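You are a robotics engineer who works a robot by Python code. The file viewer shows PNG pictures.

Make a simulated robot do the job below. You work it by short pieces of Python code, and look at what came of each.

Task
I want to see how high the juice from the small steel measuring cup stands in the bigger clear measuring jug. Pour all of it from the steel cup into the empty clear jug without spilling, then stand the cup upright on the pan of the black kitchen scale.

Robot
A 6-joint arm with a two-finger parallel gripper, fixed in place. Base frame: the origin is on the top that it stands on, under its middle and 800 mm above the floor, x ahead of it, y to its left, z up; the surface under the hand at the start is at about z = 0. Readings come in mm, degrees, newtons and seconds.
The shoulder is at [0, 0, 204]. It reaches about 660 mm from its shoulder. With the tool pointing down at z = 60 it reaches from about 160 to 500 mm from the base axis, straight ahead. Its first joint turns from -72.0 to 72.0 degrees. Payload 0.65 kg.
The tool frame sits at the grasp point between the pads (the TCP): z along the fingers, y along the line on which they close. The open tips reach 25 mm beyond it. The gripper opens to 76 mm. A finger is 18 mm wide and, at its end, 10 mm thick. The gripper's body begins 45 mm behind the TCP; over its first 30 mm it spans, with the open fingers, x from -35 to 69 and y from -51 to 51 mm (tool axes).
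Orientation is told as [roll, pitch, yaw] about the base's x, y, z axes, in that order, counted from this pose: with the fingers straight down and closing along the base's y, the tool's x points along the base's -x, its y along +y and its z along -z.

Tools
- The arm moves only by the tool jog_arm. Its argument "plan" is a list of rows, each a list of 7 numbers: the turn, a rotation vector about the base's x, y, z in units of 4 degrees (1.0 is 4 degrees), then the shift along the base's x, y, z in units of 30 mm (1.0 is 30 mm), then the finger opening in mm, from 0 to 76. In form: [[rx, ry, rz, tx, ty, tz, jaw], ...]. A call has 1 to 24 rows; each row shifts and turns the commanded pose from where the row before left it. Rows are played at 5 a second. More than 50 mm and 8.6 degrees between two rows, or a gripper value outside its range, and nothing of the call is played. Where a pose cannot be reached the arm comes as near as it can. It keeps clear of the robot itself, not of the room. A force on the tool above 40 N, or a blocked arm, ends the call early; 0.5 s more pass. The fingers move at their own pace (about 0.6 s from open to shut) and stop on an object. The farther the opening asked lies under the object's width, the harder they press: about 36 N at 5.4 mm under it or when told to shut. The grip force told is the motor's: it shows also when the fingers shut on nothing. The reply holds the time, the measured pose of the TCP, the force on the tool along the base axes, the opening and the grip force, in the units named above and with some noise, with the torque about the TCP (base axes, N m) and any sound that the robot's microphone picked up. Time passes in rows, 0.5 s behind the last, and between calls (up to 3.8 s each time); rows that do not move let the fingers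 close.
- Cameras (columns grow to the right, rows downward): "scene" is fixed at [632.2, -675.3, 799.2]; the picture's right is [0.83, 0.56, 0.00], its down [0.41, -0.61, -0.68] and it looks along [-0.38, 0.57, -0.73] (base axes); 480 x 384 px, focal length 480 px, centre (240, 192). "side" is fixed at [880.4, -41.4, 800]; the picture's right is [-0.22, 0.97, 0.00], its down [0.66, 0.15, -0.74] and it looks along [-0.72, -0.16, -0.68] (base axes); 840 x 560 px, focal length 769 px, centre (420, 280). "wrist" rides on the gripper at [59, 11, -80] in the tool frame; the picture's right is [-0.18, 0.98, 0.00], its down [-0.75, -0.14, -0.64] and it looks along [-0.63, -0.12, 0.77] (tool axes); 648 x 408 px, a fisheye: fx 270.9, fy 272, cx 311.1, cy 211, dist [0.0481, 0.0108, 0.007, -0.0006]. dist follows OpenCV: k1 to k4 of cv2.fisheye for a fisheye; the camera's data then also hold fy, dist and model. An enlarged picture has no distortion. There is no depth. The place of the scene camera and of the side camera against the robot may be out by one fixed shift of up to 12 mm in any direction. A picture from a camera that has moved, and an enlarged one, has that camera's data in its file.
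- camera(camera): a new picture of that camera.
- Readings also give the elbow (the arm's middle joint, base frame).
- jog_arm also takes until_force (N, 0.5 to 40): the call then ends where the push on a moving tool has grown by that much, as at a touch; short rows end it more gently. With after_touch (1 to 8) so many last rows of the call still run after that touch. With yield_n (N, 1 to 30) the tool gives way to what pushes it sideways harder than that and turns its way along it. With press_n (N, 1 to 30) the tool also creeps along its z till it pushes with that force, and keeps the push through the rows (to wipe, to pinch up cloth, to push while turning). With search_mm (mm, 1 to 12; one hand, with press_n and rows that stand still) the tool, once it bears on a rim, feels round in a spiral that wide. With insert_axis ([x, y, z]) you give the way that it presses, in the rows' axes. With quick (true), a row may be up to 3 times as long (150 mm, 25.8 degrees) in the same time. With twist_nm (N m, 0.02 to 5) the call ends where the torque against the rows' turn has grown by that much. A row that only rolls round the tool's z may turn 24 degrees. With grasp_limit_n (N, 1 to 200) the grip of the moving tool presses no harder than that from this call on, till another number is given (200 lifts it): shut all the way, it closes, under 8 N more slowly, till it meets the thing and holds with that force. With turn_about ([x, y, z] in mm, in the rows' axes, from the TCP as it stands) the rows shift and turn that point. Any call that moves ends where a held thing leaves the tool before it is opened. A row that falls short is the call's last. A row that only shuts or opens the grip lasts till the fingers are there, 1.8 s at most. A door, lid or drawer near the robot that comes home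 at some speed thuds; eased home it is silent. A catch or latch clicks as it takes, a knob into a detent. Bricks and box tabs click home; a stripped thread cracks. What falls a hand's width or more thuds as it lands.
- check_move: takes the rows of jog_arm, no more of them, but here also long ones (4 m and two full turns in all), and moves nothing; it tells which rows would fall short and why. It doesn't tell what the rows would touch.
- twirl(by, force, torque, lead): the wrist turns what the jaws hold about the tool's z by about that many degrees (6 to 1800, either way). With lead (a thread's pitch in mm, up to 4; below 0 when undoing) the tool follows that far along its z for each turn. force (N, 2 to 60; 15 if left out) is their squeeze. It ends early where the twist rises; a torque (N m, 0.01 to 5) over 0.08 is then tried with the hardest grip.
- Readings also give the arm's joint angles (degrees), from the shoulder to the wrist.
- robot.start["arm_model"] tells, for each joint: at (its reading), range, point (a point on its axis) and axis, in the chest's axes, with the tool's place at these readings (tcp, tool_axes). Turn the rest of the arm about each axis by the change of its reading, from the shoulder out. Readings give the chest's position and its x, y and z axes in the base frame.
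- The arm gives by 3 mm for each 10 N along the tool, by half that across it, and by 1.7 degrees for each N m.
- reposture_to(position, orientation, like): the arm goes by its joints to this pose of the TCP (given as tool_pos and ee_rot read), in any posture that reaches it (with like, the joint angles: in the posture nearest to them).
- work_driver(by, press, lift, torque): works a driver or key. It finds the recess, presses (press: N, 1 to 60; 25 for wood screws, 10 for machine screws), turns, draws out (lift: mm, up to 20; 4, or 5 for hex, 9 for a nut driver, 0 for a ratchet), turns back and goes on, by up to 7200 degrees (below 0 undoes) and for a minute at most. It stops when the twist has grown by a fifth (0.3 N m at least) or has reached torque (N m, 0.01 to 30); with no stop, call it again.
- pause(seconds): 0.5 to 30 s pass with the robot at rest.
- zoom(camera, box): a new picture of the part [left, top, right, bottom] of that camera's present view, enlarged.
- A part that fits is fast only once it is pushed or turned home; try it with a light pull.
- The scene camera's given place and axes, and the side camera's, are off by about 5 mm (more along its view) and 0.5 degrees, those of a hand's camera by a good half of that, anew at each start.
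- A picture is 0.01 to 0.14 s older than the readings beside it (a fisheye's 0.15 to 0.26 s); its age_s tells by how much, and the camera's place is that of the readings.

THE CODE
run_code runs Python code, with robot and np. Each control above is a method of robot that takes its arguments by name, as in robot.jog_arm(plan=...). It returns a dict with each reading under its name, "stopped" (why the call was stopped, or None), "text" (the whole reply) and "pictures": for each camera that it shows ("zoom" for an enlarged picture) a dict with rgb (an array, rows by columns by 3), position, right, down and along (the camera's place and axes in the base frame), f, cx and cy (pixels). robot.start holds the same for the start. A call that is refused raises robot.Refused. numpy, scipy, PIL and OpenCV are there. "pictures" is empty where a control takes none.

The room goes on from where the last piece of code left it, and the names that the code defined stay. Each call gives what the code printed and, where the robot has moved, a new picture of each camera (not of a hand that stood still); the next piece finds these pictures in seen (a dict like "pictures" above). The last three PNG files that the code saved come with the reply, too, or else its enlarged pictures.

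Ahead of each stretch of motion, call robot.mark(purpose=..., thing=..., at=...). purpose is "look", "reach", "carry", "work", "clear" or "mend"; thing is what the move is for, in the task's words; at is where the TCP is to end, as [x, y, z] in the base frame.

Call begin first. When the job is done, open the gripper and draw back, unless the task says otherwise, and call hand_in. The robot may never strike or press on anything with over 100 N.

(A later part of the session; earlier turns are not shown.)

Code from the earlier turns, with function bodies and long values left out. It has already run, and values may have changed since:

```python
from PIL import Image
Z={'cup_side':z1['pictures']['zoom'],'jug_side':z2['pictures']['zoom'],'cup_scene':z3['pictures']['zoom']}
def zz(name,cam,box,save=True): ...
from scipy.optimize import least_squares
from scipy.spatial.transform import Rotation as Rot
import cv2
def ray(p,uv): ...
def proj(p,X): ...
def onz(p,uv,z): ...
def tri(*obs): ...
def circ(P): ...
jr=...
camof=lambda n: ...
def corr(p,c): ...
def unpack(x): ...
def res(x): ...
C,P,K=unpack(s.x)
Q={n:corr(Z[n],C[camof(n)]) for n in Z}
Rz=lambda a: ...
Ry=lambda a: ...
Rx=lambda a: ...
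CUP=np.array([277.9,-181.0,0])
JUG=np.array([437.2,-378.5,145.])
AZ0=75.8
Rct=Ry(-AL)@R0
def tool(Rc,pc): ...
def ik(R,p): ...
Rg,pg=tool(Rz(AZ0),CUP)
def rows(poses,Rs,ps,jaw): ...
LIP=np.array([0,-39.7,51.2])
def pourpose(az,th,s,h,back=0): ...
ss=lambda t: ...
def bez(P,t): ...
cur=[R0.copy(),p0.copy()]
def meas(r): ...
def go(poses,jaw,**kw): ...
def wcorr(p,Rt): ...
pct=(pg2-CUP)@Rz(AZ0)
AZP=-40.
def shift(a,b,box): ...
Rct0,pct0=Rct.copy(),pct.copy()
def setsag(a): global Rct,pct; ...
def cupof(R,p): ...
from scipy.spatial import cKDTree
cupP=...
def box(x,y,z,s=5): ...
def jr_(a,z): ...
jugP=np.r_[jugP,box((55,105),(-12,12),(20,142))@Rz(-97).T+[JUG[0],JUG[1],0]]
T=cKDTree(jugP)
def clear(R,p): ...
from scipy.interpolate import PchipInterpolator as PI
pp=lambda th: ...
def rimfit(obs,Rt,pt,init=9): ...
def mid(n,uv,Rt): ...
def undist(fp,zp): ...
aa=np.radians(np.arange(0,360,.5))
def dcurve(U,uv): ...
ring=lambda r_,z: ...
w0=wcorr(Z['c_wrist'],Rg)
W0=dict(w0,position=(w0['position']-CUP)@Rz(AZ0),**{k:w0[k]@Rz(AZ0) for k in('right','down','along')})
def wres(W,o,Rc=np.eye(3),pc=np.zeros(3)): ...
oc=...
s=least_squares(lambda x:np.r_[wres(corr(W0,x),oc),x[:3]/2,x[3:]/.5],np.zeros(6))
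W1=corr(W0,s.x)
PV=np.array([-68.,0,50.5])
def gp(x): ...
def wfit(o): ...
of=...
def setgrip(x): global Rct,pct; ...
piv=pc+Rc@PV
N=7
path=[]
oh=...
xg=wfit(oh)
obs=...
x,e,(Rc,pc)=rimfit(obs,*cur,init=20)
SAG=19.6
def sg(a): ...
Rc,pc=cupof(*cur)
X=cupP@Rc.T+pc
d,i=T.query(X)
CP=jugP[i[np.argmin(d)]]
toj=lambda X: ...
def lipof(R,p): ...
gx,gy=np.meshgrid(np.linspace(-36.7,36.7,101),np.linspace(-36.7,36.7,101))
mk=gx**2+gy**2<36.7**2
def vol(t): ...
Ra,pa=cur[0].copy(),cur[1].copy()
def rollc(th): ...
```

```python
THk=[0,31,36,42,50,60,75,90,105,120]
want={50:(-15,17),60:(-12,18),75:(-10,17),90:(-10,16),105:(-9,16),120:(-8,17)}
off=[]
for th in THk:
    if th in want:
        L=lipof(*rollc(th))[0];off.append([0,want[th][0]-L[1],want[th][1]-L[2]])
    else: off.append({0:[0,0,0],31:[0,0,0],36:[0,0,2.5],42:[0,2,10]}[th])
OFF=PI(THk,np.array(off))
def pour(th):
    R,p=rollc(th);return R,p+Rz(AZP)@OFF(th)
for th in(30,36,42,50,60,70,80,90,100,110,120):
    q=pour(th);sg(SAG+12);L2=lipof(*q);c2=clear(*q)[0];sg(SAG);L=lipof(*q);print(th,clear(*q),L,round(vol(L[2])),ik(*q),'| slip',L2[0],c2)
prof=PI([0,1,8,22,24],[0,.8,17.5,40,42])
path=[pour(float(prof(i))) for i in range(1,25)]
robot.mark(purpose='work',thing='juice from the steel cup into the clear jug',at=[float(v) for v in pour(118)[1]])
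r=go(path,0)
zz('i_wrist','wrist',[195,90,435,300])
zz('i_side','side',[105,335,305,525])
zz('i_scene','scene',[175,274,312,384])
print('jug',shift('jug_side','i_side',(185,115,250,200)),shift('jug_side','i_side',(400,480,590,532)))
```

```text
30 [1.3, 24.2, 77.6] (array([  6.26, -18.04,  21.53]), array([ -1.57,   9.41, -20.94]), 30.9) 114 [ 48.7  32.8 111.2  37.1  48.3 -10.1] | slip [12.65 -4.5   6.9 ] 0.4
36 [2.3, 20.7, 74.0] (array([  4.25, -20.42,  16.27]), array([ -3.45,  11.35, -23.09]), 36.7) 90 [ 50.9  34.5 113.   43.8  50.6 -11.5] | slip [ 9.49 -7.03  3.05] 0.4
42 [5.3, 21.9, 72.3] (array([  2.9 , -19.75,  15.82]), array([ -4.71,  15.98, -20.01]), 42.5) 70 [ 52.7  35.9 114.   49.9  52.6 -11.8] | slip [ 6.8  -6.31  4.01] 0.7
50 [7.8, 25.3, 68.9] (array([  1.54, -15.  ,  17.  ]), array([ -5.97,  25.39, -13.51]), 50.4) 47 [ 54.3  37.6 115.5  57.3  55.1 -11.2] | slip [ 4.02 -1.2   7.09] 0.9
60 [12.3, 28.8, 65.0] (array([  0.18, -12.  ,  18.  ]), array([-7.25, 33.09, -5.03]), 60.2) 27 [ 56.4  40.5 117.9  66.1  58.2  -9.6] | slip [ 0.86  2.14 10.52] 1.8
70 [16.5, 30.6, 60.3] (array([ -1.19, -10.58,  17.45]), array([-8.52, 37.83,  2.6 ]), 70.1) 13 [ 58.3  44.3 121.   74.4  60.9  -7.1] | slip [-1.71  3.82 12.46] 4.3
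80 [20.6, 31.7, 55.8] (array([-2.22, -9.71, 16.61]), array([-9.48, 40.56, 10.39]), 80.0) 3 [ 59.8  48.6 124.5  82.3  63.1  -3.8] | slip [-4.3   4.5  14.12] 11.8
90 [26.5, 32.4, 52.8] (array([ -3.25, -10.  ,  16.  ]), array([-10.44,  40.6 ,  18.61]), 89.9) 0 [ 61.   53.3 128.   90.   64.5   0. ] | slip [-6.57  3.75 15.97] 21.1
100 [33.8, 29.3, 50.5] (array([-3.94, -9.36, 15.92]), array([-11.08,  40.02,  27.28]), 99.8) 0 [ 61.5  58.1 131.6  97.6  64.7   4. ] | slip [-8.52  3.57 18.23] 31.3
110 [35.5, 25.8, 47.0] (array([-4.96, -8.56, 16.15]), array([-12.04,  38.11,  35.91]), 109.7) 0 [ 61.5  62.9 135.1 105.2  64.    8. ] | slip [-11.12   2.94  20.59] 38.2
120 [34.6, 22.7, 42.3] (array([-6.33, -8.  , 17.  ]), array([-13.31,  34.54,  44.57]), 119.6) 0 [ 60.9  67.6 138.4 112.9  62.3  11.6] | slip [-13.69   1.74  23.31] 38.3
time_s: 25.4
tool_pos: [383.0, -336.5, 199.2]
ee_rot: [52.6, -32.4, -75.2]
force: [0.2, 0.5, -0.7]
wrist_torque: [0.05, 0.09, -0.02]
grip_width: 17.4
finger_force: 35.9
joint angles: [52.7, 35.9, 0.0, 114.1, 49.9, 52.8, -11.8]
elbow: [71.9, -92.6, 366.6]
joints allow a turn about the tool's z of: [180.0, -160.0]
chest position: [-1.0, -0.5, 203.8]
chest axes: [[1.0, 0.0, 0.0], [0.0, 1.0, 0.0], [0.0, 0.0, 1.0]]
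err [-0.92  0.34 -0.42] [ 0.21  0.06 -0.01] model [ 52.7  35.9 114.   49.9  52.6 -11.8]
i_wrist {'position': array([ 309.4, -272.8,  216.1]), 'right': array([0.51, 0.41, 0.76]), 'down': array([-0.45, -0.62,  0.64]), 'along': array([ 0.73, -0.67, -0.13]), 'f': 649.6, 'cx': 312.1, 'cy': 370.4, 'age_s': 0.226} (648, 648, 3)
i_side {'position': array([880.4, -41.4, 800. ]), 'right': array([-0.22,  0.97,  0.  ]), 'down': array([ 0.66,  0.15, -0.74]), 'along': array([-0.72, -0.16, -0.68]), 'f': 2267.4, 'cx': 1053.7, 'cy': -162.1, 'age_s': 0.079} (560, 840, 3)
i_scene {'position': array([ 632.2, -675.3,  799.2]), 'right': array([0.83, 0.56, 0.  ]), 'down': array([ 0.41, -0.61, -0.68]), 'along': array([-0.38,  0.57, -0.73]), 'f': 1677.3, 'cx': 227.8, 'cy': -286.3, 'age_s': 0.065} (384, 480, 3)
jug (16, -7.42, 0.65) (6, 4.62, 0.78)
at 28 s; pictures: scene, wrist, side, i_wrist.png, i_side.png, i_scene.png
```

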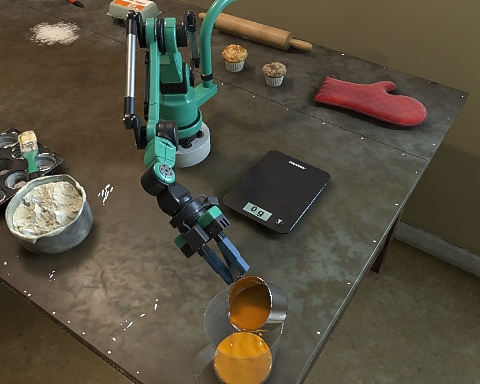

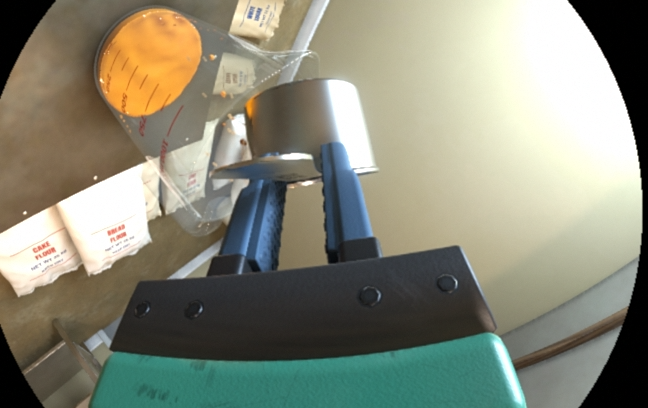

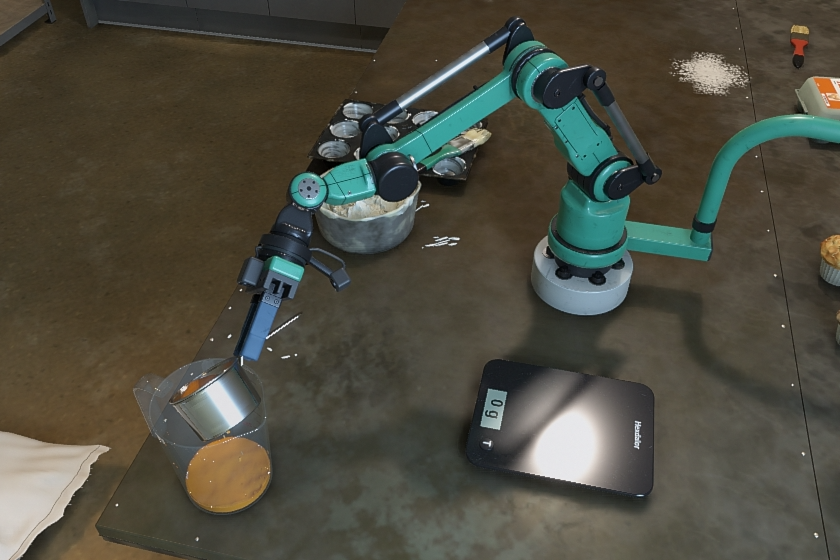

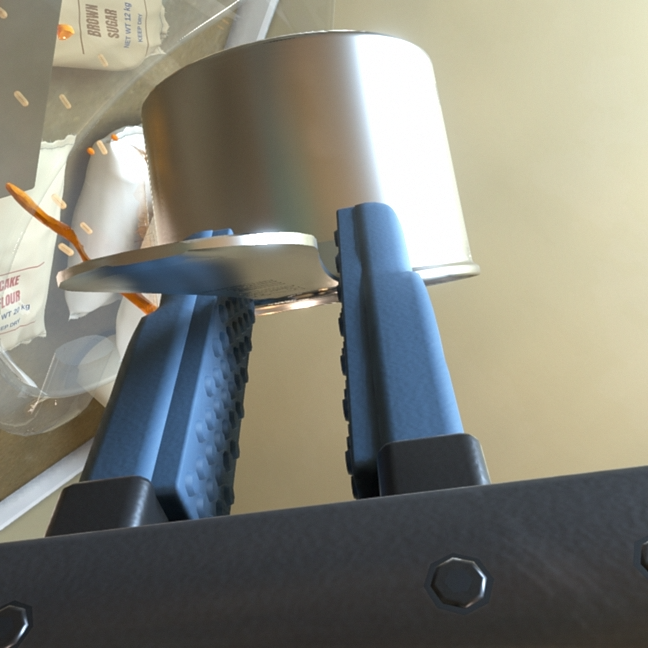

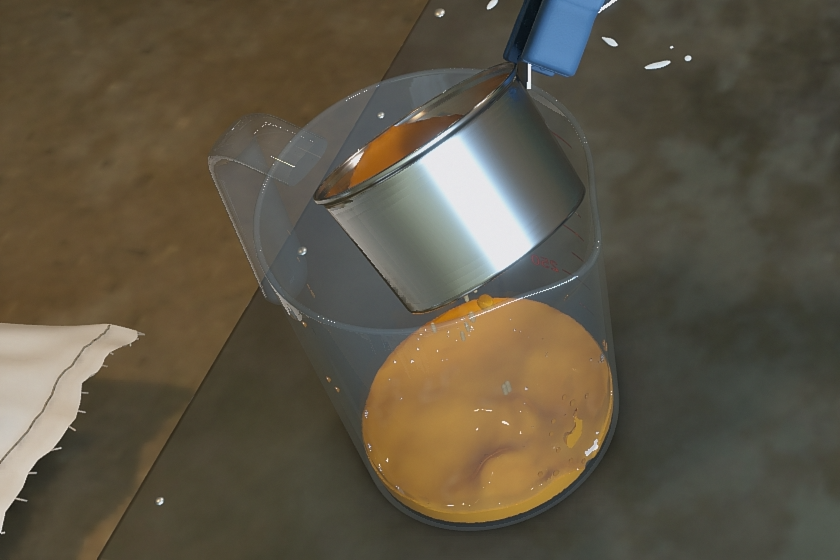

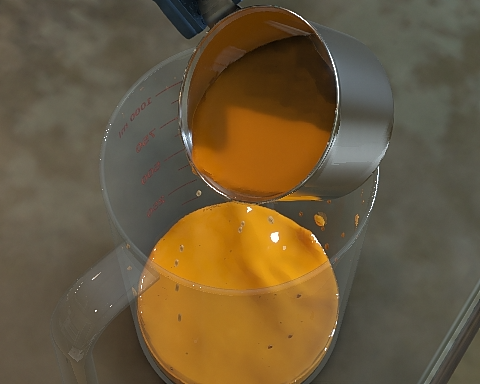

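```python
n1=circ([onz(corr(Z['i_side'],C['side']),uv,145) for uv in[(255,225),(266,178),(298,130),(350,96),(400,75),(450,68),(560,104),(268,274),(300,309),(345,327),(395,332)]])
n2=circ([onz(corr(Z['i_scene'],C['scene']),uv,145) for uv in[(101,165),(110,124),(140,84),(180,55),(379,178),(367,224),(330,266),(285,288),(235,295),(185,286),(140,258),(110,212)]])
o1=circ([onz(Q['jug_side'],uv,145) for uv in jr['jug_side']]);o2=circ([onz(Q['jug_scene'],uv,145) for uv in jr['jug_scene']])
dJ=np.r_[(n1[0]-o1[0]+n2[0]-o2[0])/2,0];print(n1,n2,dJ,dJ@Rz(AZP))
assert np.linalg.norm(dJ)<7
JUG=JUG+dJ;jugP=jugP+dJ;T=cKDTree(jugP)
THk=[42,50,60,75,90,105,120]
want={50:(-16,21),60:(-10,22),75:(-7,19),90:(-7,17),105:(-7,17),120:(-6,18)}
off=[[0,2,10]]
for th in THk[1:]:
    L=lipof(*rollc(th))[0];off.append([0,want[th][0]-L[1],want[th][1]-L[2]])
OFF=PI(THk,np.array(off))
prof=PI([0,1,8,17,22,24],[42,43,59,89,113,118])
path=[pour(float(prof(i))) for i in range(1,25)]
cl=np.array([clear(*q) for q in path]);print(cl[:,0],cl.min(0))
chk=robot.check_move(plan=rows(path,*cur,0))['text'];print(chk)
assert cl.min()>3 and 'every row' in chk
robot.mark(purpose='work',thing='juice from the steel cup into the clear jug',at=[float(v) for v in path[-1][1]])
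r=go(path,0)
r=robot.pause(seconds=2.0);print(r['text'])
zz('j_wrist','wrist',[150,60,435,300])
zz('j_side','side',[105,335,305,525])
zz('j_scene','scene',[175,254,312,384])
```

```text
(array([ 437.8, -375.4]), np.float64(59.2), np.float64(0.38)) (array([ 438.3, -376. ]), np.float64(59.0), np.float64(0.36)) [0.55 2.8  0.  ] [-1.38  2.5   0.  ]
[ 7.   7.9  8.9 10.1 11.2 11.9 12.5 13.1 13.9 14.8 15.6 16.4 17.2 18.2
 19.8 22.  24.6 27.8 32.2 36.9 37.7 37.4 37.1 36.9] [ 7.  23.3 41. ]
every row is in reach
time_s: 38.2
tool_pos: [361.9, -363.4, 191.1]
ee_rot: [110.0, 20.0, -83.0]
force: [-0.1, 0.7, -0.5]
wrist_torque: [-0.02, 0.02, -0.04]
grip_width: 17.0
finger_force: 35.9
joint angles: [60.5, 65.8, 0.0, 137.9, 111.2, 62.3, 10.9]
elbow: [91.5, -158.7, 286.6]
joints allow a turn about the tool's z of: [160.0, -180.0]
chest position: [-1.0, -0.5, 203.8]
chest axes: [[1.0, 0.0, 0.0], [0.0, 1.0, 0.0], [0.0, 0.0, 1.0]]
err [-0.31 -0.69  1.13] [ 0.08  0.11 -0.03] model [ 60.5  66.1 138.  111.4  62.2  10.7]
time_s: 40.2
tool_pos: [362.0, -363.5, 191.1]
ee_rot: [109.8, 19.9, -82.9]
force: [0.0, -0.4, -0.9]
mean force: [0.0, 0.14, -0.8]
wrist_torque: [-0.02, 0.04, 0.02]
grip_width: 17.0
finger_force: 35.3
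joint angles: [60.5, 65.8, 0.0, 137.8, 111.1, 62.3, 10.9]
elbow: [91.5, -158.7, 286.6]
chest position: [-1.0, -0.5, 203.8]
chest axes: [[1.0, 0.0, 0.0], [0.0, 1.0, 0.0], [0.0, 0.0, 1.0]]
j_wrist {'position': array([ 276.6, -311.1,  195.5]), 'right': array([-0.27, -0.53,  0.81]), 'down': array([-0.48, -0.65, -0.59]), 'along': array([ 0.83, -0.55, -0.08]), 'f': 511.2, 'cx': 373.7, 'cy': 402.2, 'age_s': 0.209} (648, 648, 3)
j_side {'position': array([880.4, -41.4, 800. ]), 'right': array([-0.22,  0.97,  0.  ]), 'down': array([ 0.66,  0.15, -0.74]), 'along': array([-0.72, -0.16, -0.68]), 'f': 2267.4, 'cx': 1053.7, 'cy': -162.1, 'age_s': 0.112} (560, 840, 3)
j_scene {'position': array([ 632.2, -675.3,  799.2]), 'right': array([0.83, 0.56, 0.  ]), 'down': array([ 0.41, -0.61, -0.68]), 'along': array([-0.38,  0.57, -0.73]), 'f': 1419.2, 'cx': 229.7, 'cy': -183.1, 'age_s': 0.098} (384, 480, 3)
at 40 s; pictures: scene, wrist, side, j_wrist.png, j_side.png, j_scene.png
```

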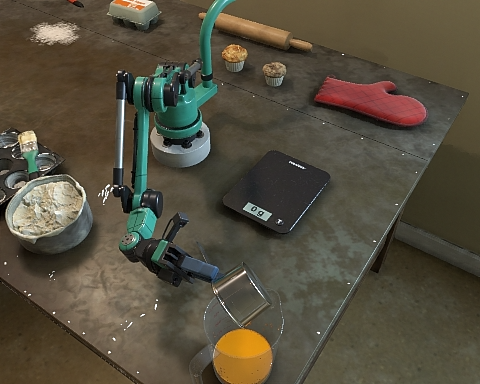

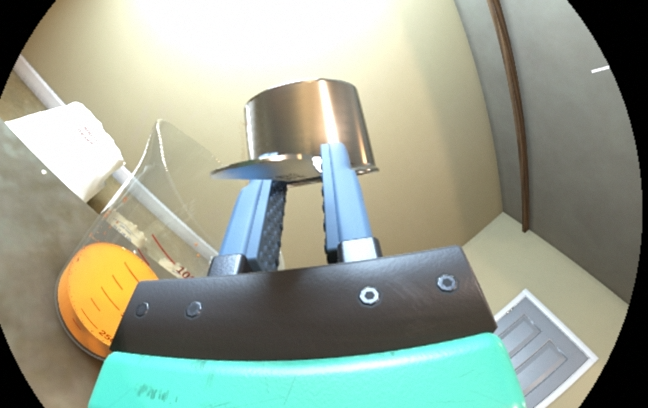

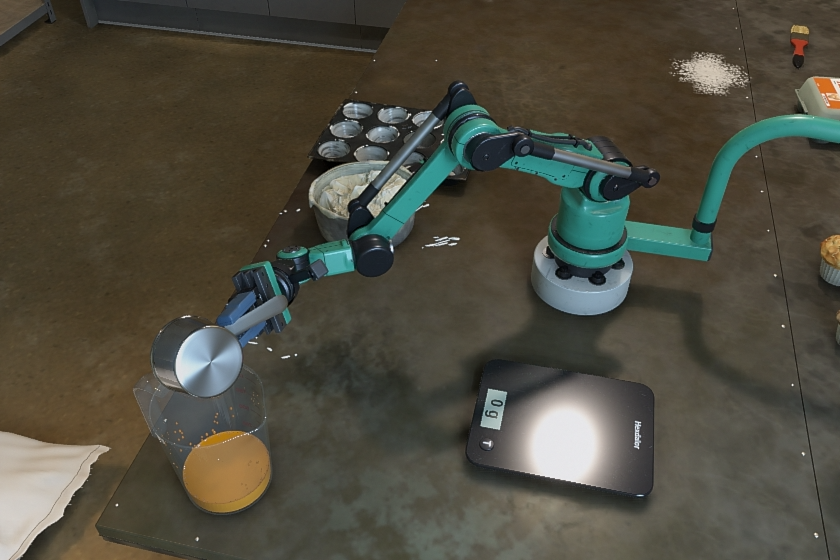

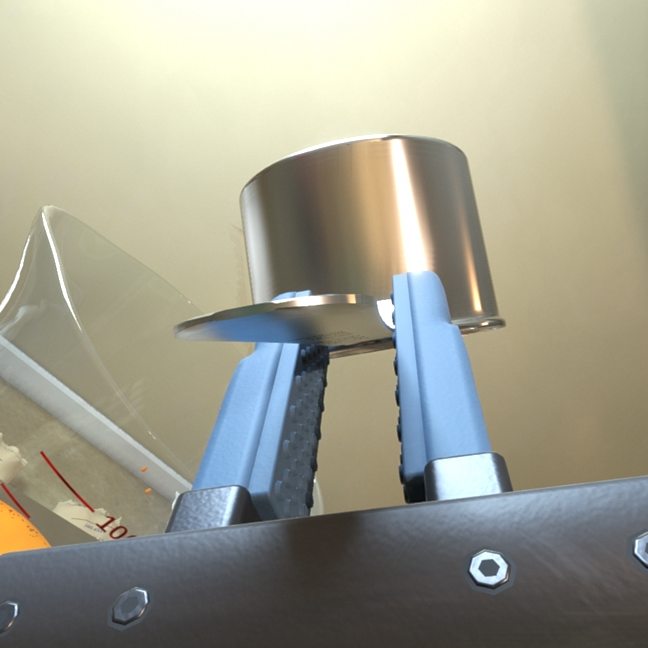

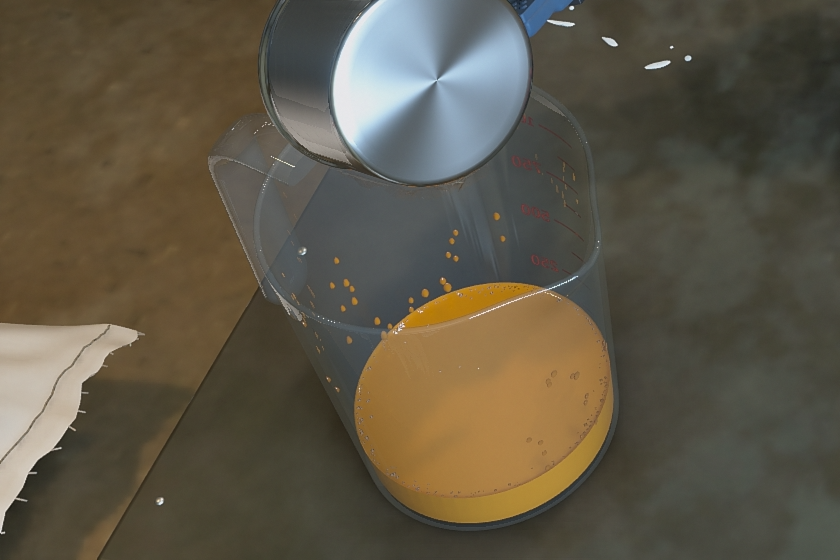

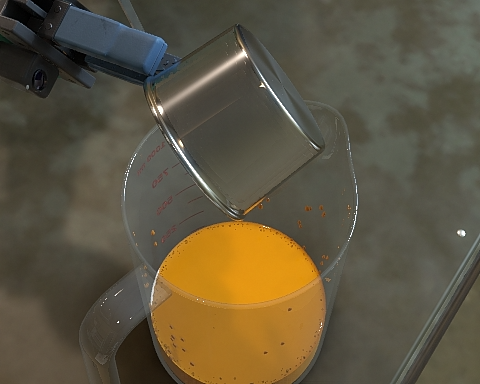

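```python
sg(20.2)
Rc1,pc1=cupof(*cur);e1=Rot.from_matrix(Rz(-AZP)@Rc1).as_euler('XYZ',degrees=True);l1=toj(pc1+Rc1@LIP);print(e1,l1)
N=21;path=[]
Hr=PI([0,.3,.6,1],[l1[2],l1[2]+12,54,78])
for i in range(1,N+1):
    u=ss(i/N);Rc=Rz(AZP)@Rot.from_euler('XYZ',e1*(1-u),degrees=True).as_matrix()
    l=np.r_[l1[:2]*(1-u)+np.array([-10,8])*u,float(Hr(u))]
    path.append(tool(Rc,JUG+Rz(AZP)@l-Rc@LIP))
cl=np.array([clear(*q) for q in path]);print(cl.min(0),np.linalg.norm(np.array(rows(path,*cur,0))[:,:3],axis=1).max()*4)
chk=robot.check_move(plan=rows(path,*cur,0))['text'];print(chk)
assert cl.min()>12 and 'every row' in chk
robot.mark(purpose='work',thing='small steel measuring cup',at=[float(v) for v in path[-1][1]])
r=go(path,0)
zz('k_wrist','wrist',[195,90,435,300])
zz('k_side','side',[115,320,315,525])
zz('k_scene','scene',[215,235,320,325])
```

```text
[117.9   8.7   0.3] [-1.61 -5.16 18.18]
[25.2 24.  41.3] 8.439191089910306
every row is in reach
time_s: 44.8
tool_pos: [409.0, -290.0, 229.9]
ee_rot: [0.4, -55.2, -40.4]
force: [-0.4, 0.1, -1.1]
wrist_torque: [0.02, 0.03, 0.03]
grip_width: 17.0
finger_force: 36.0
joint angles: [33.5, 22.6, 0.0, 108.7, -9.4, 35.3, 11.7]
elbow: [65.4, -43.0, 387.4]
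joints allow a turn about the tool's z of: [160.0, -180.0]
chest position: [-1.0, -0.5, 203.8]
chest axes: [[1.0, 0.0, 0.0], [0.0, 1.0, 0.0], [0.0, 0.0, 1.0]]
err [-1.    0.18 -0.16] [ 0.09 -0.08  0.21] model [ 33.5  22.7 108.6  -9.6  35.4  11.8]
k_wrist {'position': array([ 342.6, -217.2,  226. ]), 'right': array([0.72, 0.68, 0.15]), 'down': array([-0.17, -0.05,  0.98]), 'along': array([ 0.68, -0.73,  0.08]), 'f': 649.6, 'cx': 312.1, 'cy': 370.4, 'age_s': 0.224} (648, 648, 3)
k_side {'position': array([880.4, -41.4, 800. ]), 'right': array([-0.22,  0.97,  0.  ]), 'down': array([ 0.66,  0.15, -0.74]), 'along': array([-0.72, -0.16, -0.68]), 'f': 2101.5, 'cx': 980.0, 'cy': -109.3, 'age_s': 0.094} (560, 840, 3)
k_scene {'position': array([ 632.2, -675.3,  799.2]), 'right': array([0.83, 0.56, 0.  ]), 'down': array([ 0.41, -0.61, -0.68]), 'along': array([-0.38,  0.57, -0.73]), 'f': 2050.0, 'cx': 122.7, 'cy': -183.5, 'age_s': 0.08} (384, 480, 3)
at 45 s; pictures: scene, wrist, side, k_wrist.png, k_side.png, k_scene.png
```

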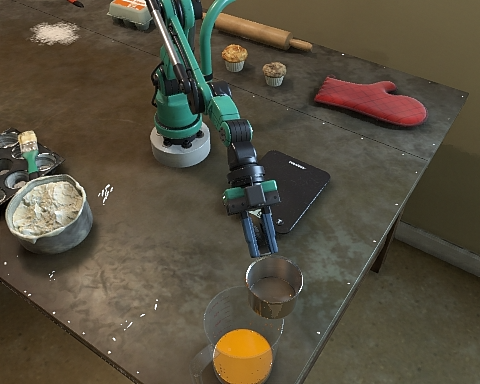

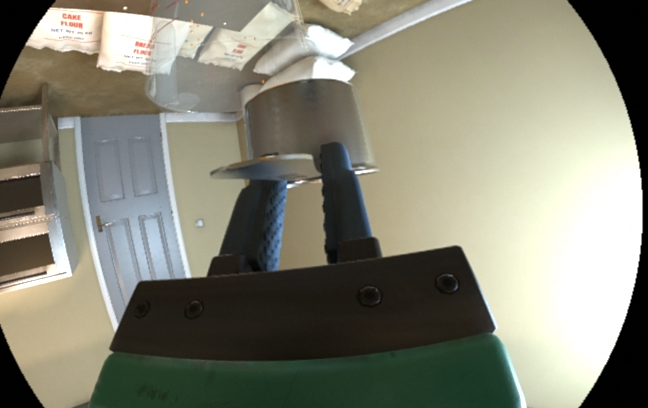

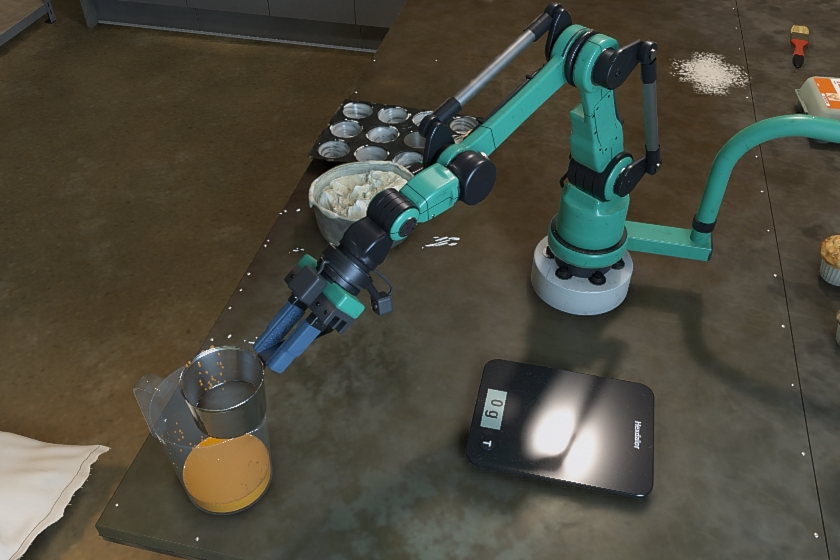

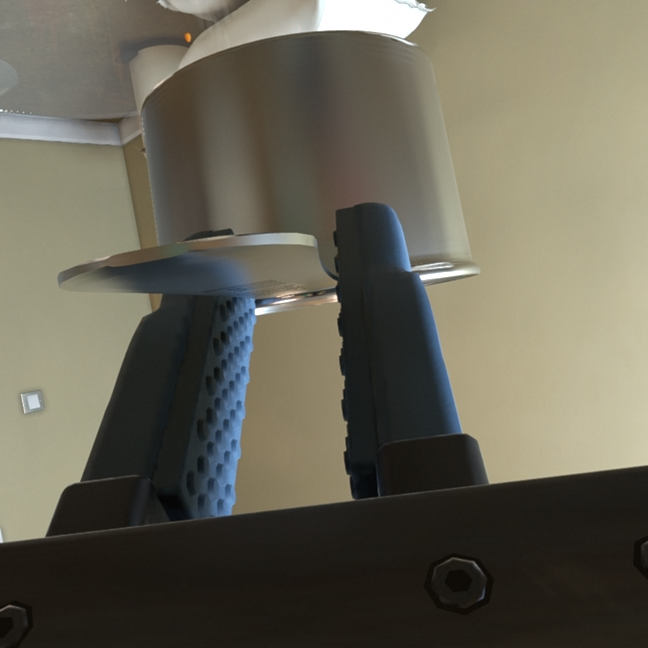

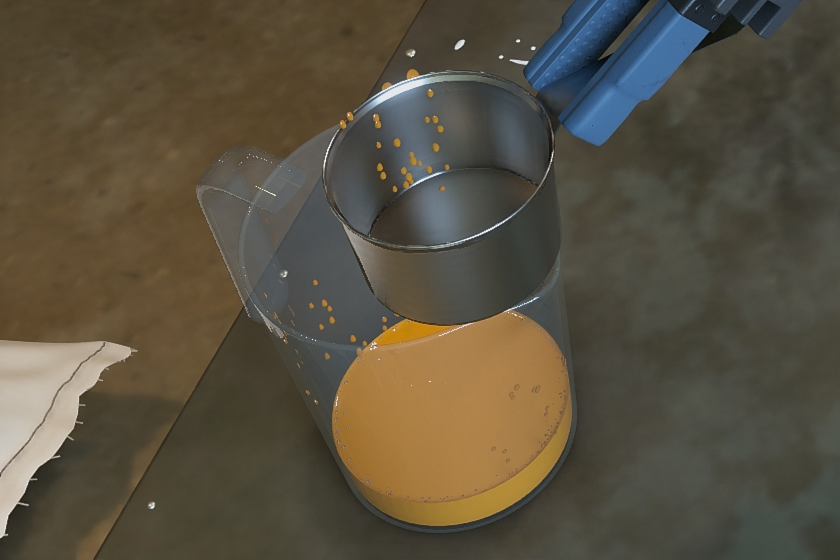

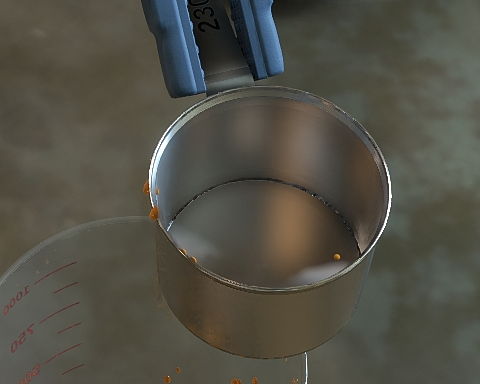

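```python
obs=[('k_side',(39.75,51.15),[(322,178),(335,133),(375,94),(420,74),(460,69),(510,80),(545,112),(555,147),(538,195),(490,234),(420,252),(365,241),(332,212)]),
('k_scene',(39.75,51.15),[(149,180),(162,137),(205,99),(265,85),(325,99),(372,137),(392,195),(378,245),(335,282),(280,294),(215,278),(170,240)])]
x,e,(Rc,pc)=rimfit(obs,*cur,init=20);print(x,e,pc,cupof(*cur)[1],Rot.from_matrix(Rz(-AZP)@Rc).as_euler('XYZ',degrees=True))
SC=np.array([283.,10,17.6])
for az in(45,50,55,60,65,70):print(az,ik(*tool(Rz(az),SC)),ik(*tool(Rz(az),SC+[0,0,80])))
```

```text
[22.1   0.2   1.91 -1.43 -2.28] 1.9036466998108998 [ 459.35 -333.27  171.  ] [ 460.75 -332.73  171.8 ] [-2.17  1.91 -0.21]
45 [ 43.6  34.1 185.6  55.2  88.7 -89. ] [ 43.6 -11.7 138.3  55.2  88.7 -89. ]
50 [ 43.5  33.6 180.1  55.2  92.7 -91.8] [ 43.5  -5.5 139.7  55.2  92.7 -91.8]
55 [ 43.1  33.9 175.3  54.9  96.5 -94.4] [ 43.1  -0.1 140.1  54.9  96.5 -94.4]
60 [ 42.3  34.8 171.1  54.6  99.9 -96.9] [ 42.3   4.6 139.8  54.6  99.9 -96.9]
65 [ 41.4  36.1 167.1  54.1 103.2 -99.3] [ 41.4   9.  139.   54.1 103.2 -99.3]
70 [  40.2   37.7  163.4   53.5  106.3 -101.6] [  40.2   13.   137.9   53.5  106.3 -101.6]
at 45 s; pictures: none, as the robot has not moved
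```

```python
setgrip(np.array([21.,-.3,1.3,0,0.3,-1.]))
SC=np.array([285.,8,17.6]);AZS=73.
Ra,pa=cur;Rc1,pc1=cupof(*cur);e1=Rot.from_matrix(Rz(-AZP)@Rc1).as_rotvec()
Rb,pb=tool(Rz(AZS),SC+[0,0,10]);N=24;path=[]
for i in range(1,N+1):
    u=ss(i/N);v=ss(min(1,i/22));R=Rz(AZP+(AZS-AZP)*v)@Rot.from_rotvec(e1*(1-v)).as_matrix()@Rct
    p=bez([pa,pa+[-40,80,15],pb+[15,-10,110],pb],u);path.append((R,p))
for q in path[1::2]:print(cupof(*q)[1],clear(*q),ik(*q))
end=tool(Rz(AZS),SC+[0,0,-5]);print(ik(*end))
cl=np.array([clear(*q) for q in path]);mx=np.linalg.norm(np.array(rows(path,*cur,0))[:,:3],axis=1).max()*4
chk=robot.check_move(plan=rows(path[:-1]+[end],*cur,0))['text'];print(chk,mx)
assert cl.min()>15 and 'every row' in chk and mx<8.5
robot.mark(purpose='carry',thing='small steel measuring cup',at=[float(v) for v in tool(Rz(AZS),SC)[1]])
r=go(path,0)
zz('l_wrist','wrist',[195,40,435,250])
zz('l_side','side',[440,325,675,505])
zz('l_scene','scene',[205,130,340,240])
```

```text
[ 459.55 -325.74  171.58] [26.1, 65.0, 110.0] [ 34.   21.2 108.9  -5.1  34.9   6.3]
[ 457.06 -304.9   173.1 ] [27.9, 69.7, 116.8] [ 35.6  17.3 109.9   7.6  35.1  -9.1]
[ 450.2  -270.94  173.26] [28.5, 80.5, 126.2] [ 38.1  12.5 111.3  24.8  38.8 -30.3]
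[ 436.78 -225.64  169.82] [48.7, 101.3, 136.9] [ 40.9   7.9 113.3  39.7  47.5 -50.4]
[ 415.97 -173.14  161.04] [98.3, 132.8, 148.5] [ 43.5   5.1 116.5  49.1  59.8 -65.8]
[ 389.03 -119.59  146.11] [155.3, 171.3, 161.6] [ 44.9   5.  121.6  53.9  73.  -77.1]
[359.21 -71.65 125.42] [209.8, 208.9, 176.2] [ 44.8   8.  128.5  55.6  85.2 -85.7]
[330.77 -34.44 100.64] [234.7, 228.3, 186.0] [ 43.5  14.  136.7  55.7  95.1 -92.4]
[307.67 -10.07  74.61] [247.3, 242.0, 177.1] [ 41.6  21.9 144.8  55.  102.5 -97.4]
[292.43   2.68  51.02] [255.2, 251.6, 160.7] [  40.2   29.6  151.4   54.1  107.3 -100.8]
[285.97   7.26  34.02] [259.4, 257.4, 156.7] [  39.6   34.9  156.    53.8  109.  -102.1]
[285.    8.   27.6] [261.0, 259.5, 158.3] [  39.6   36.7  158.    53.8  109.  -102.1]
[  39.6   41.4  161.9   53.8  109.  -102.1]
every row is in reach 7.683338787038445
time_s: 50.0
tool_pos: [266.6, -56.3, 85.1]
ee_rot: [1.8, -56.2, 70.9]
force: [0.0, -0.3, -0.4]
wrist_torque: [-0.03, 0.0, 0.01]
grip_width: 17.0
finger_force: 35.9
joint angles: [39.8, 37.1, 0.0, 158.4, 54.0, 109.0, -102.1]
elbow: [93.0, -76.7, 363.9]
joints allow a turn about the tool's z of: [270.0, -70.0]
chest position: [-1.0, -0.5, 203.8]
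chest axes: [[1.0, 0.0, 0.0], [0.0, 1.0, 0.0], [0.0, 0.0, 1.0]]
err [ 0.63 -0.47 -0.89] [ 0.18 -0.17 -0.33] model [  39.6   36.7  158.    53.8  109.  -102.1]
l_wrist {'position': array([ 226.6, -147.8,   81.4]), 'right': array([-0.9 ,  0.39,  0.17]), 'down': array([ 0.12, -0.16,  0.98]), 'along': array([0.41, 0.91, 0.1 ]), 'f': 608.9, 'cx': 311.9, 'cy': 508.0, 'age_s': 0.22} (648, 648, 3)
l_side {'position': array([880.4, -41.4, 800. ]), 'right': array([-0.22,  0.97,  0.  ]), 'down': array([ 0.66,  0.15, -0.74]), 'along': array([-0.72, -0.16, -0.68]), 'f': 2393.4, 'cx': -7.8, 'cy': -140.0, 'age_s': 0.09} (560, 840, 3)
l_scene {'position': array([ 632.2, -675.3,  799.2]), 'right': array([0.83, 0.56, 0.  ]), 'down': array([ 0.41, -0.61, -0.68]), 'along': array([-0.38,  0.57, -0.73]), 'f': 1677.3, 'cx': 126.5, 'cy': 216.4, 'age_s': 0.076} (384, 480, 3)
at 50 s; pictures: scene, wrist, side, l_wrist.png, l_side.png, l_scene.png
```

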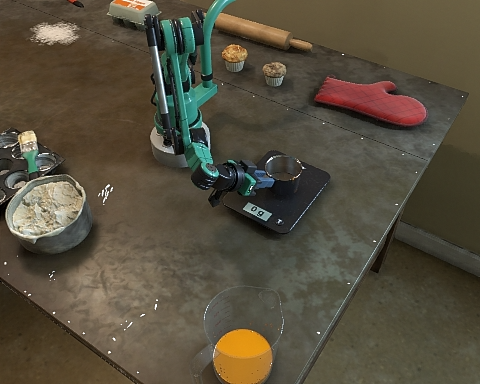

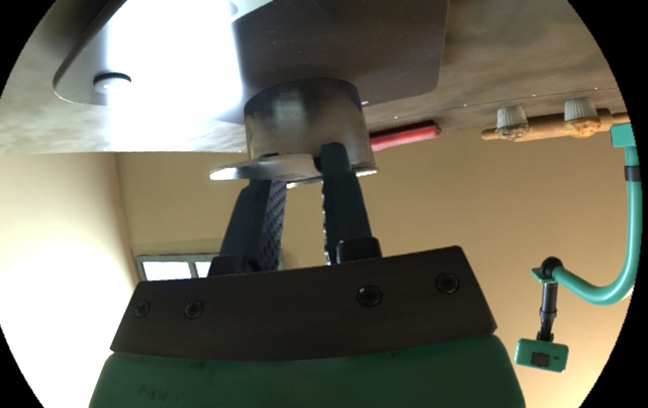

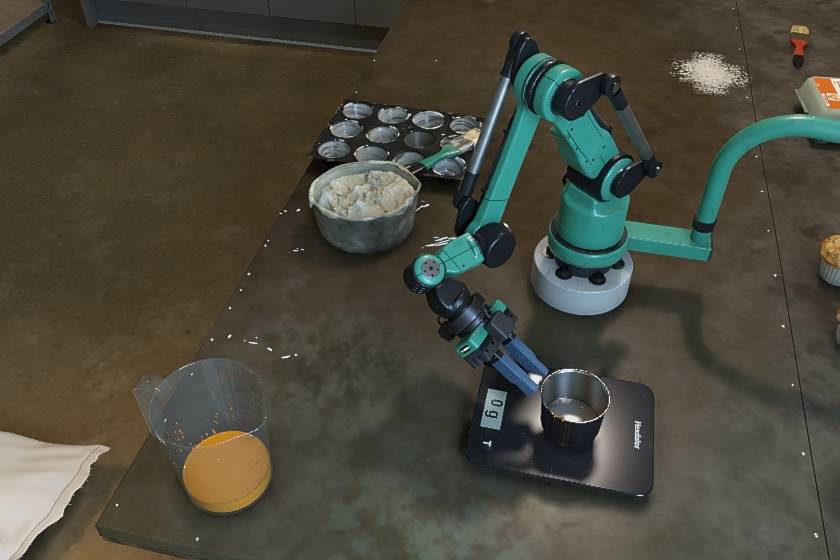

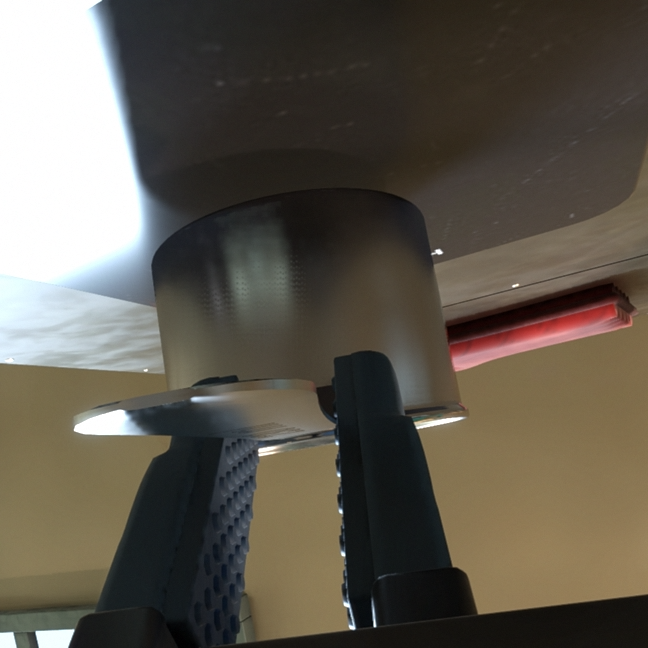

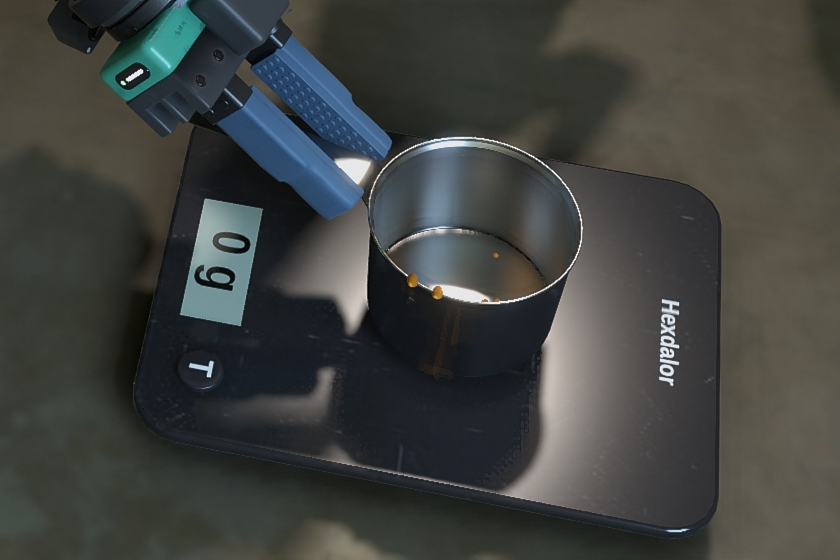

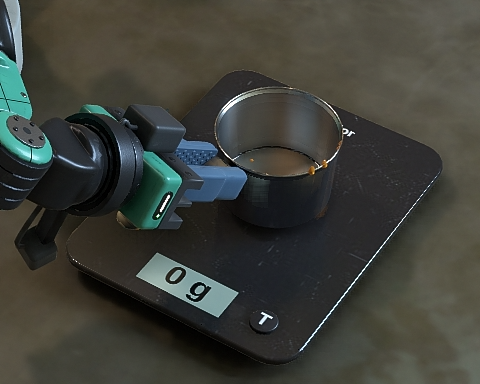

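```python
Ra,pa=cur
path=[(Ra,pa-[0,0,d]) for d in(1.5,3.5,5.5,7,8,9,9.8,10.5)]
r=go(path,0,until_force=2.0)
zz('m_wrist','wrist',[195,40,435,250])
zz('m_side','side',[440,325,675,505])
```

```text
time_s: 52.0
tool_pos: [266.4, -54.8, 76.1]
ee_rot: [1.8, -56.3, 71.0]
force: [-0.4, 0.1, 1.0]
wrist_torque: [0.03, 0.01, 0.05]
grip_width: 17.0
finger_force: 36.0
joint angles: [39.8, 39.9, 0.0, 160.8, 54.1, 109.0, -102.1]
elbow: [97.1, -81.3, 359.0]
joints allow a turn about the tool's z of: [270.0, -70.0]
chest position: [-1.0, -0.5, 203.8]
chest axes: [[1.0, 0.0, 0.0], [0.0, 1.0, 0.0], [0.0, 0.0, 1.0]]
stopped in row 8: the force on the tool changed by as much as was asked; the commanded pose now lies on the row's line, as far along as the tool got
err [0.43 1.03 0.61] [ 0.27 -0.2  -0.23] model [  39.6   40.   160.8   53.8  109.  -102.1]
m_wrist {'position': array([ 226.7, -146.5,   71. ]), 'right': array([-0.9 ,  0.39,  0.17]), 'down': array([ 0.12, -0.16,  0.98]), 'along': array([0.41, 0.91, 0.1 ]), 'f': 608.9, 'cx': 311.9, 'cy': 508.0, 'age_s': 0.232} (648, 648, 3)
m_side {'position': array([880.4, -41.4, 800. ]), 'right': array([-0.22,  0.97,  0.  ]), 'down': array([ 0.66,  0.15, -0.74]), 'along': array([-0.72, -0.16, -0.68]), 'f': 2393.4, 'cx': -7.8, 'cy': -140.0, 'age_s': 0.102} (560, 840, 3)
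at 52 s; pictures: scene, wrist, side, m_wrist.png, m_side.png
```

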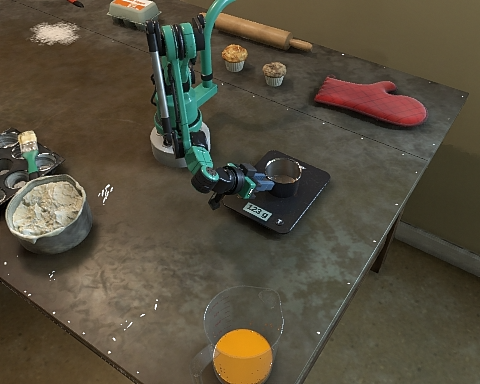

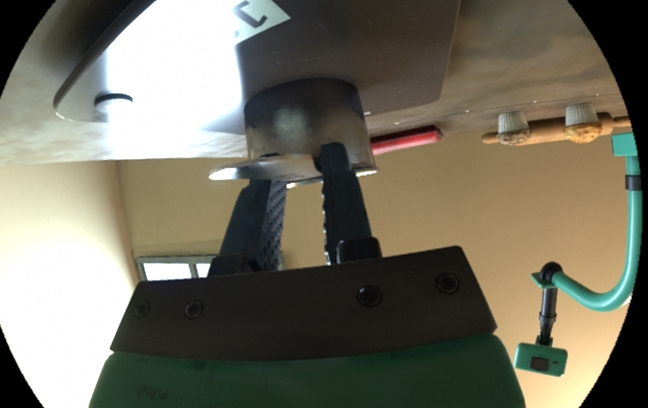

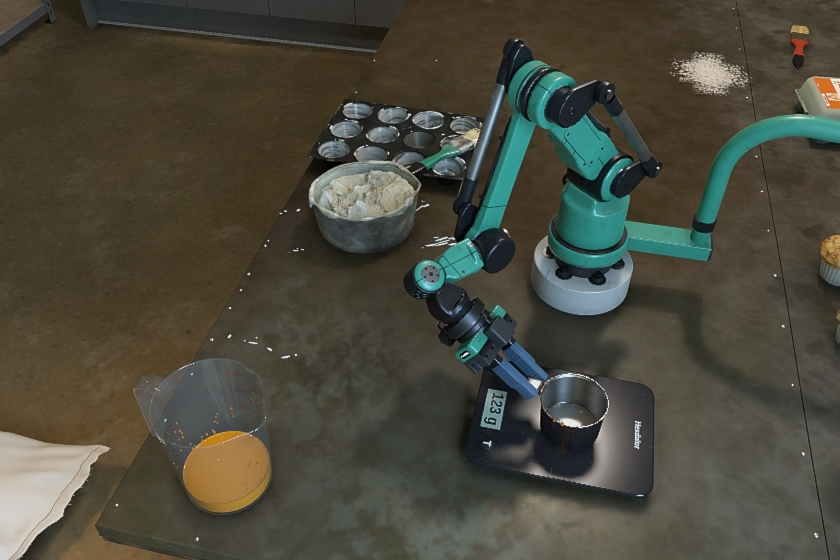

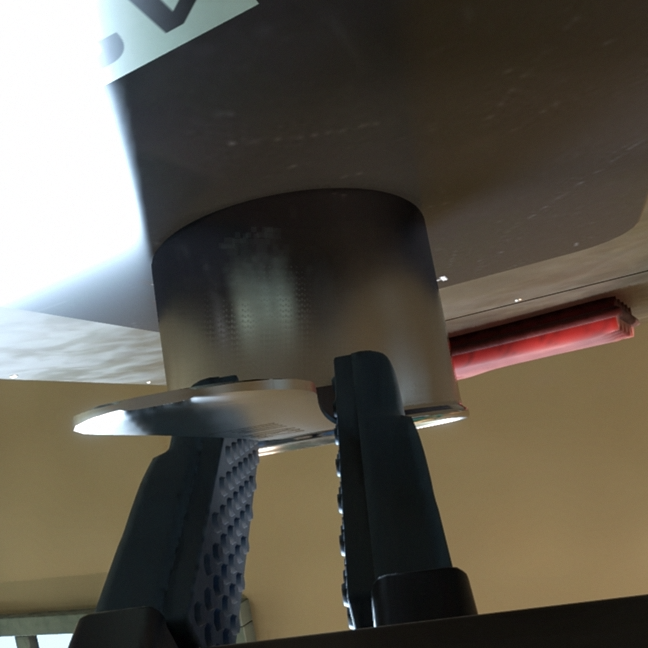

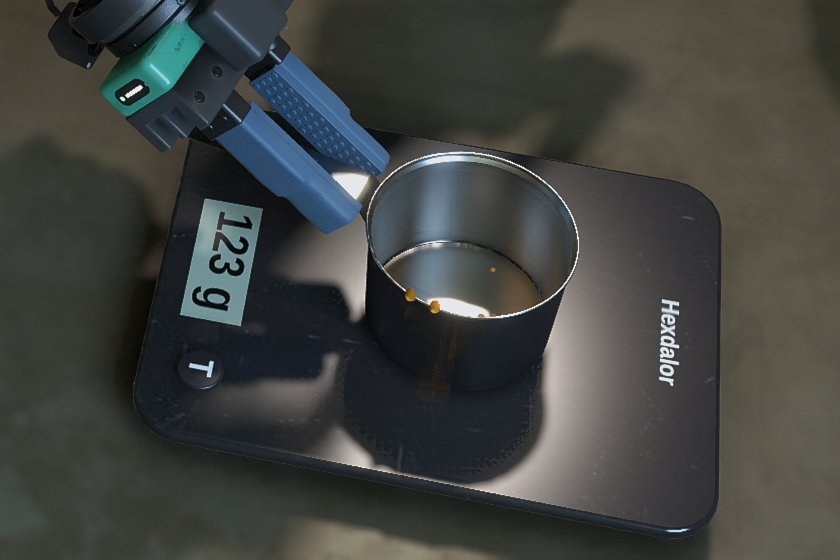

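```python
Ra,pa=cur;hb=Rz(AZS)[:,0]
pe=pa-22*hb+[0,0,130];N=10
path=[(Ra,pa)]*5+[(Ra,bez([pa,pa-14*hb+[0,0,45],pe],ss(i/N))) for i in range(1,N+1)]
jaw=[21,27,35,44,44]+[44,44,44,50,60,70,76,76,76,76]
chk=robot.check_move(plan=rows(path,*cur,jaw))['text'];print(chk,ik(*path[-1]))
assert 'every row' in chk
robot.mark(purpose='clear',thing='small steel measuring cup',at=[float(v) for v in pe])
r=go(path,jaw)
zz('n_side','side',[440,325,675,505])
zz('n2_side','side',[90,300,480,560])
zz('n_scene','scene',[140,200,370,384])
```

```text
every row is in reach [  43.4    9.1  121.1   53.3  111.9 -104.3]
time_s: 55.9
tool_pos: [258.4, -76.9, 207.4]
ee_rot: [2.0, -56.0, 71.0]
force: [-0.4, -0.6, -0.5]
wrist_torque: [0.01, -0.04, 0.01]
grip_width: 75.9
finger_force: 0.0
joint angles: [43.5, 8.8, 0.0, 120.5, 52.9, 111.9, -104.4]
elbow: [21.8, -21.0, 400.8]
joints allow a turn about the tool's z of: [270.0, -60.0]
chest position: [-1.0, -0.5, 203.8]
chest axes: [[1.0, 0.0, 0.0], [0.0, 1.0, 0.0], [0.0, 0.0, 1.0]]
err [-1.57 -1.06  1.3 ] [-0.25  0.2   0.17] model [  43.4    9.1  121.1   53.3  111.9 -104.3]
n_side {'position': array([880.4, -41.4, 800. ]), 'right': array([-0.22,  0.97,  0.  ]), 'down': array([ 0.66,  0.15, -0.74]), 'along': array([-0.72, -0.16, -0.68]), 'f': 2393.4, 'cx': -7.8, 'cy': -140.0, 'age_s': 0.12} (560, 840, 3)
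n2_side {'position': array([880.4, -41.4, 800. ]), 'right': array([-0.22,  0.97,  0.  ]), 'down': array([ 0.66,  0.15, -0.74]), 'along': array([-0.72, -0.16, -0.68]), 'f': 1656.9, 'cx': 710.8, 'cy': -43.1, 'age_s': 0.12} (560, 840, 3)
n_scene {'position': array([ 632.2, -675.3,  799.2]), 'right': array([0.83, 0.56, 0.  ]), 'down': array([ 0.41, -0.61, -0.68]), 'along': array([-0.38,  0.57, -0.73]), 'f': 1002.7, 'cx': 208.7, 'cy': -16.7, 'age_s': 0.106} (384, 480, 3)
at 56 s; pictures: scene, wrist, side, n_side.png, n2_side.png, n_scene.png
```

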